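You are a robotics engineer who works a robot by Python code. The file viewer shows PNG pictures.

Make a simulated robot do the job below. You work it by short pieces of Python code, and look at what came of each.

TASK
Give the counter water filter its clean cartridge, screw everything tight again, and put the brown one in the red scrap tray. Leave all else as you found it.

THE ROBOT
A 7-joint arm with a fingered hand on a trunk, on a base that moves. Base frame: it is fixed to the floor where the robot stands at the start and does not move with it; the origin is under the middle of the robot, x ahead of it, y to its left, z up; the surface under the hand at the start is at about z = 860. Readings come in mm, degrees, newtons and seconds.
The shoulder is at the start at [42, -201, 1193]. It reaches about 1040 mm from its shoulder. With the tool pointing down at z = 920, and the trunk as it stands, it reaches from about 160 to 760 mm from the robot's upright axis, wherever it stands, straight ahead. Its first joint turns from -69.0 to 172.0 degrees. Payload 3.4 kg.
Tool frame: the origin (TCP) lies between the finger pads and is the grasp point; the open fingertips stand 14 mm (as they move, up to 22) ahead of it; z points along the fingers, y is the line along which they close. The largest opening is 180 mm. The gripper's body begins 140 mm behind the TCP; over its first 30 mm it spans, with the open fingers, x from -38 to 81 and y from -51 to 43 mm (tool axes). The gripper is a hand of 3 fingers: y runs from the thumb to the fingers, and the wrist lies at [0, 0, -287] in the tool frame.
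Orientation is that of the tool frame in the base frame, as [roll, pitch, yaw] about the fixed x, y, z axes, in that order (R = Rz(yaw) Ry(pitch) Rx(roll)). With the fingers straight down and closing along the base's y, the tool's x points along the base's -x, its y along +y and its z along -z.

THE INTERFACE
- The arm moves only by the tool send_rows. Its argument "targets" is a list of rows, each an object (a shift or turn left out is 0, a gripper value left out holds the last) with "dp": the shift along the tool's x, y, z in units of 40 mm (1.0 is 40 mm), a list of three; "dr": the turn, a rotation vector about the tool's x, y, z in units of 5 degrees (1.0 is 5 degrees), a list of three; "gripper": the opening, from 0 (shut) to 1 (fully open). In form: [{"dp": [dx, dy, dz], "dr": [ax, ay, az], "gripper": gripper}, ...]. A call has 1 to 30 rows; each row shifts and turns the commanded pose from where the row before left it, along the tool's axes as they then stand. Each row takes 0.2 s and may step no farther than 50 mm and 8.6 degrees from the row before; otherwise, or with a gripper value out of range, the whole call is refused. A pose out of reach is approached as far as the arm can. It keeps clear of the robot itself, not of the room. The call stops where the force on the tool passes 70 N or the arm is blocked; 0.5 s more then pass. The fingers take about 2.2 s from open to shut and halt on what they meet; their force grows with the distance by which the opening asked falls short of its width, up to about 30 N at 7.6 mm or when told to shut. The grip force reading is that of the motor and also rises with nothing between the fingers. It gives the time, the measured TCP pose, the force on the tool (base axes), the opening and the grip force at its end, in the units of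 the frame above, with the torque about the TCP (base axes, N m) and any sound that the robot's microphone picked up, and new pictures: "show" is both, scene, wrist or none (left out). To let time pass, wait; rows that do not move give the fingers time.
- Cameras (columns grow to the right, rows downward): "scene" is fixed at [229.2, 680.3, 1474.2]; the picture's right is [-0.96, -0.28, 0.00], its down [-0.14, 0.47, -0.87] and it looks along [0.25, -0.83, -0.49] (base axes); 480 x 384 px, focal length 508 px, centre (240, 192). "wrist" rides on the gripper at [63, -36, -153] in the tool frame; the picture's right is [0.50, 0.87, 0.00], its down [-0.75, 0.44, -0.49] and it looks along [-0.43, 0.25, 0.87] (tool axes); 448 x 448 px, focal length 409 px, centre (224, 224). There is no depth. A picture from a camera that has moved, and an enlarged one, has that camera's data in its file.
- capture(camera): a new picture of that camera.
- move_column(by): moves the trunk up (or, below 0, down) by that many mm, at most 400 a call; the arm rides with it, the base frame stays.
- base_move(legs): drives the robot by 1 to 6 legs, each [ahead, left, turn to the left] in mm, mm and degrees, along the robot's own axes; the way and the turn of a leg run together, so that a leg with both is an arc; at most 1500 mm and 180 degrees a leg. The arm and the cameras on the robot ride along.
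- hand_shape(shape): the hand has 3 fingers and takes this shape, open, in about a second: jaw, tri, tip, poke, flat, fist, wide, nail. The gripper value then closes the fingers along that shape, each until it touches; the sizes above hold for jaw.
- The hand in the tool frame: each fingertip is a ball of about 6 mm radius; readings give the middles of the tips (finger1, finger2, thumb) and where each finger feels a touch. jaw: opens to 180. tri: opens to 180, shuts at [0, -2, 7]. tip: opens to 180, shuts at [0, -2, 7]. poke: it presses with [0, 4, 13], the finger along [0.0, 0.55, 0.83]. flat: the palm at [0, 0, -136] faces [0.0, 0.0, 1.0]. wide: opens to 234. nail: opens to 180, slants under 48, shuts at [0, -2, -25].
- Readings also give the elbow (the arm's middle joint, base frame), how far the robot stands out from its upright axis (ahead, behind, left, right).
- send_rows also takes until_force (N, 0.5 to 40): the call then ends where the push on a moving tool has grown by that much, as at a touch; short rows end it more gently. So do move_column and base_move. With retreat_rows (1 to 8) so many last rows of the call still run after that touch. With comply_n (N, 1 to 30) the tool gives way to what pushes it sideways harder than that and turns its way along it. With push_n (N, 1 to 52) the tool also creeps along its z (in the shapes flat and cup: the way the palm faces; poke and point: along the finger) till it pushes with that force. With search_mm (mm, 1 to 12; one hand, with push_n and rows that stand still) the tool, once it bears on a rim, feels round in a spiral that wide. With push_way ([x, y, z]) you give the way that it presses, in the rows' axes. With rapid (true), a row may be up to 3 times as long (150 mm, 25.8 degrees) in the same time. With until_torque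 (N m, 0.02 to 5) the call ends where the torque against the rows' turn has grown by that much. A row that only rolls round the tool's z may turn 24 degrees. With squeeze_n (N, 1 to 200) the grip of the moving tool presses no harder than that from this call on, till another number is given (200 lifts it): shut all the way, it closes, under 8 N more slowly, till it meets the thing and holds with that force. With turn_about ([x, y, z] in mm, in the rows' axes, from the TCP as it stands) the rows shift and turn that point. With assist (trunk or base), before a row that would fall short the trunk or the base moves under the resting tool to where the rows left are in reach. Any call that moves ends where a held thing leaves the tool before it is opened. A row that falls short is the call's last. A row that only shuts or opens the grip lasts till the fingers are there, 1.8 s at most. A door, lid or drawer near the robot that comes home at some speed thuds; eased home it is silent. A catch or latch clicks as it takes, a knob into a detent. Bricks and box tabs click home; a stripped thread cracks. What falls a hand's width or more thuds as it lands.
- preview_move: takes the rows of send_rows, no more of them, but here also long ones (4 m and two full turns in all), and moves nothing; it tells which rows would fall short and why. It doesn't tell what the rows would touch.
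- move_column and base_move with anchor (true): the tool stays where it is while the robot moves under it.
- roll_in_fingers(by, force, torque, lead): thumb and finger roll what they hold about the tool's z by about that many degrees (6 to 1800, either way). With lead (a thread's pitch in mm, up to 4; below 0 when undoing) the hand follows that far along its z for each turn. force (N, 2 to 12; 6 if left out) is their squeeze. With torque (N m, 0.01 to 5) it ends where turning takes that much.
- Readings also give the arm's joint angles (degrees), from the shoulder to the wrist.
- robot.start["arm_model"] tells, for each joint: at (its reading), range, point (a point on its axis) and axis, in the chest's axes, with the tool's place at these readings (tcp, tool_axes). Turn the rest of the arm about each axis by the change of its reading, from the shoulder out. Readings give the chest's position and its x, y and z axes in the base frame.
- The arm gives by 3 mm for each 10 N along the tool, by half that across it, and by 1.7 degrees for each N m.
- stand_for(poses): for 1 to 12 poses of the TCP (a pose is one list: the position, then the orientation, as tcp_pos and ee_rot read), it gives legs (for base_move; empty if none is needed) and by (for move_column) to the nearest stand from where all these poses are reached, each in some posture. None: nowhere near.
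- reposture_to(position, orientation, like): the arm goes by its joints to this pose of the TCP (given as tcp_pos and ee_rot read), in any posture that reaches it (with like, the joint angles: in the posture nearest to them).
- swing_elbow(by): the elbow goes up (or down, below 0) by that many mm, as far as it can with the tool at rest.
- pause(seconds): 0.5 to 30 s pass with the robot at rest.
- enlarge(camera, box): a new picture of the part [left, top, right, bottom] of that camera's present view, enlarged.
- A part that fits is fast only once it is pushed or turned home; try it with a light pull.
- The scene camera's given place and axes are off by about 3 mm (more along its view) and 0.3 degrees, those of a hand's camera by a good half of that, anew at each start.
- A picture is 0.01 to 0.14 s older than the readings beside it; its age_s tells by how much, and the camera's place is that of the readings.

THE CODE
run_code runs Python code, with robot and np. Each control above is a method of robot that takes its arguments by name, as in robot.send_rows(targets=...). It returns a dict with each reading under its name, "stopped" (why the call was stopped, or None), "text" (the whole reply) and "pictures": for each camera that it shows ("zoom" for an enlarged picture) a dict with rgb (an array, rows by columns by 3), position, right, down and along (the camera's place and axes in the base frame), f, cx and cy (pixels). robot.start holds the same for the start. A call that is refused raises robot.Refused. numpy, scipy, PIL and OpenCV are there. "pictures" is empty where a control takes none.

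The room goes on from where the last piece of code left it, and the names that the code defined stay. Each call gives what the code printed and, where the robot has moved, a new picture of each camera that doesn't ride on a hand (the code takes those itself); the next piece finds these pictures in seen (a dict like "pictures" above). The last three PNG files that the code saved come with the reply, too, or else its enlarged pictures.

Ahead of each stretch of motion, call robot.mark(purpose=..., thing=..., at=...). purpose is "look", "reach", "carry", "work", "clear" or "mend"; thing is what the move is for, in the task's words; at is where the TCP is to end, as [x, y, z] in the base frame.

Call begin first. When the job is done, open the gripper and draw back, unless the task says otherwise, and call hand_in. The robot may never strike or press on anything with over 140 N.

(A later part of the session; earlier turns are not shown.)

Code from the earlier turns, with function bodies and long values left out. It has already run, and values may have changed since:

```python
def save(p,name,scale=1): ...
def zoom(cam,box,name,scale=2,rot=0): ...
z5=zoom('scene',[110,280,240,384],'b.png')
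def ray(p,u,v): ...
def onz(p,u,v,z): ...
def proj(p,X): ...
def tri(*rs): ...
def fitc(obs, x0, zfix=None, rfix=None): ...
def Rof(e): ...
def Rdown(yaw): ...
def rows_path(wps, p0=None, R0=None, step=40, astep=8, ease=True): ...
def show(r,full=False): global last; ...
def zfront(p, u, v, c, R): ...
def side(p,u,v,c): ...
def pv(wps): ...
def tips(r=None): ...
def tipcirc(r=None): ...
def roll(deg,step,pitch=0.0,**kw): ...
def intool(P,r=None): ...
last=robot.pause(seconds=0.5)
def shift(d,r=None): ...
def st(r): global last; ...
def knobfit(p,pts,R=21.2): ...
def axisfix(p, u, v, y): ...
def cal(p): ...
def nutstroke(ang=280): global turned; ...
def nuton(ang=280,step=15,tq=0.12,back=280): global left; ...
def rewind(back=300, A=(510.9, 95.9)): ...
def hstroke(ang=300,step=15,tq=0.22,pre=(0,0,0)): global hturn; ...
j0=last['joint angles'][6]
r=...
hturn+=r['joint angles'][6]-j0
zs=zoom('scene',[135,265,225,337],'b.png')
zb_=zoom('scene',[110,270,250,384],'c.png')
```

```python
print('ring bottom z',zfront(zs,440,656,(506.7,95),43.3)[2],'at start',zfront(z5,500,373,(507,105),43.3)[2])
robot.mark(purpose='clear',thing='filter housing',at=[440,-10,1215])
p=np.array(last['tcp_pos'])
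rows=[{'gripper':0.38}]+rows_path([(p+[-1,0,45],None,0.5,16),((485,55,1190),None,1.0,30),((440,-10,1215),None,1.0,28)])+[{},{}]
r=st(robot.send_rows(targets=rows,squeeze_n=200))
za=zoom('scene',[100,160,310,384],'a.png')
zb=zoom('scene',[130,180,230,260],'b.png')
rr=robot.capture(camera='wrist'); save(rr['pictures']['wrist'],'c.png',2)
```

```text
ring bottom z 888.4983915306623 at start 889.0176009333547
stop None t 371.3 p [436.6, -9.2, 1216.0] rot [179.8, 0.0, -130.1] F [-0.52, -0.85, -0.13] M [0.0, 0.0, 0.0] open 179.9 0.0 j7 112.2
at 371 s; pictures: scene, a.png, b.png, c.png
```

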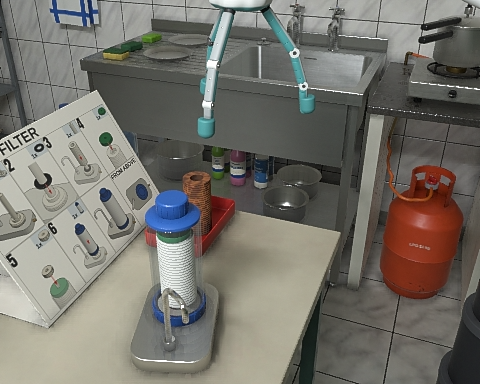

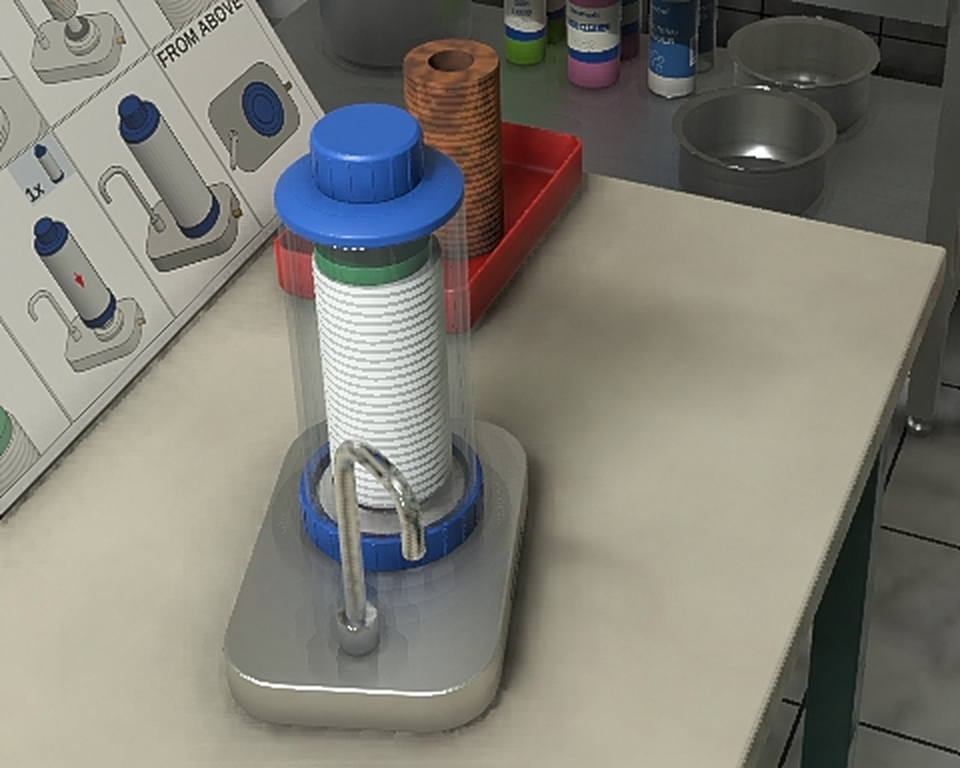

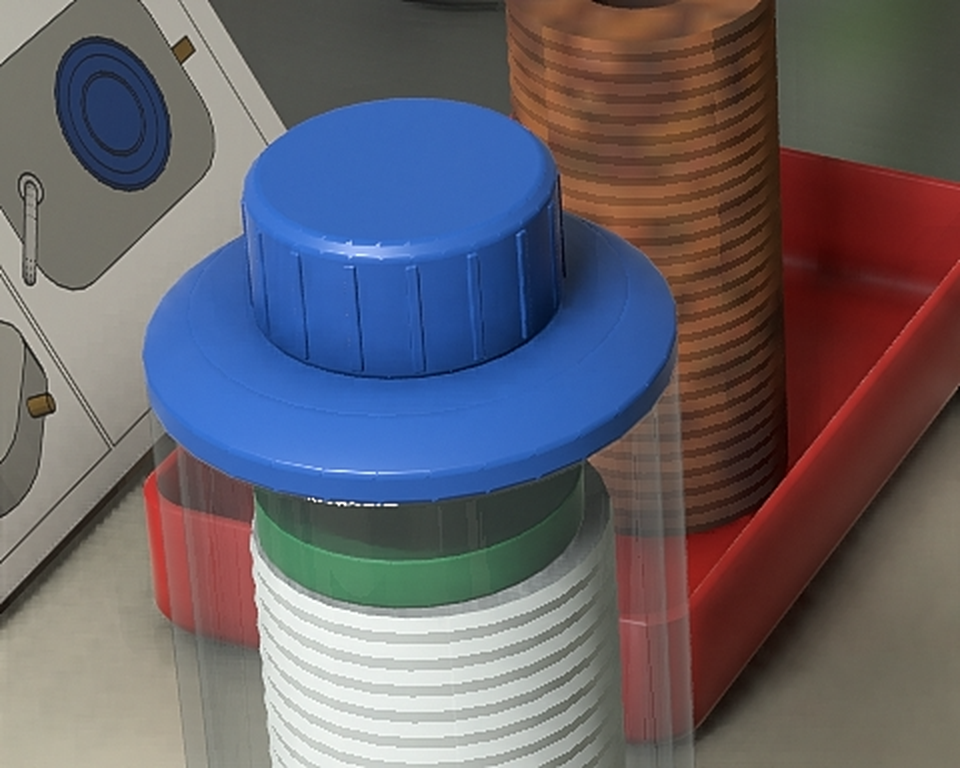

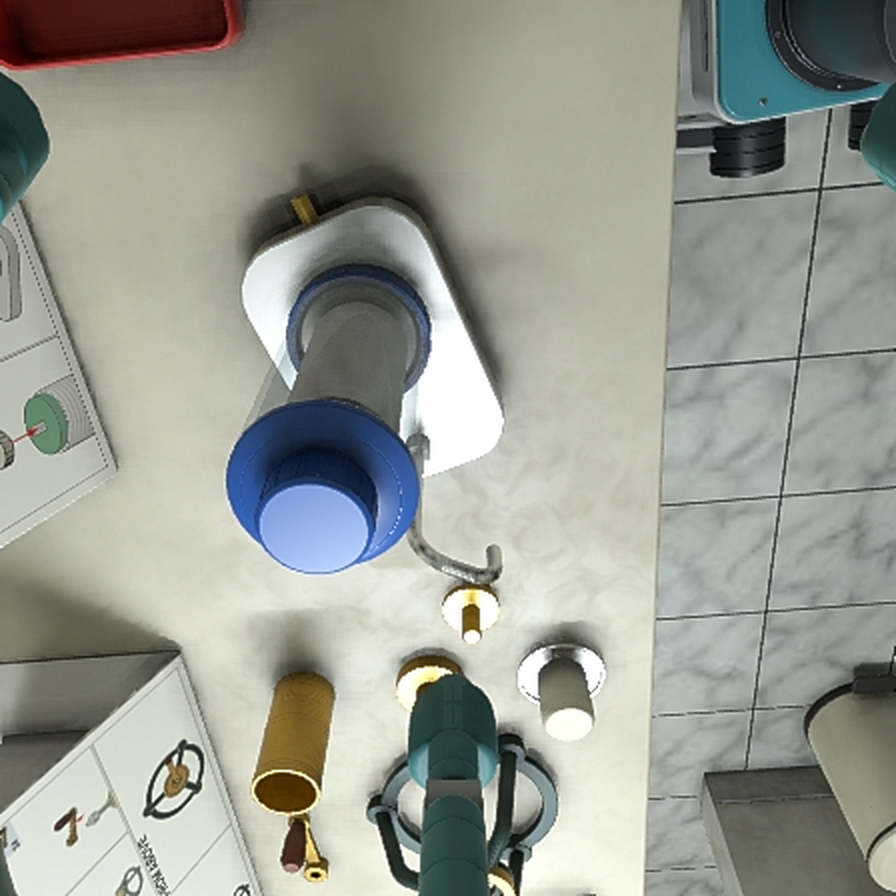

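```python
s0=onz(z5,347/2,470/2,905); s1=onz(zb_,407/2,470/2,905)
a0=np.array([506.2,104.7]); a1=np.array([506.7,95.0])
ang=lambda v: np.degrees(np.arctan2(v[1],v[0]))
print('turn',ang(s1[:2]-a1)-ang(s0[:2]-a0),'axis shift',np.linalg.norm(a1-a0),'spout shift',np.linalg.norm(s1-s0))
```

```text
turn 9.751714635769801 axis shift 9.712878049270467 spout shift 18.811405069366174
at 371 s; pictures: none, as the robot has not moved
```

Request:
hand_in()

```text
Handed in.
```

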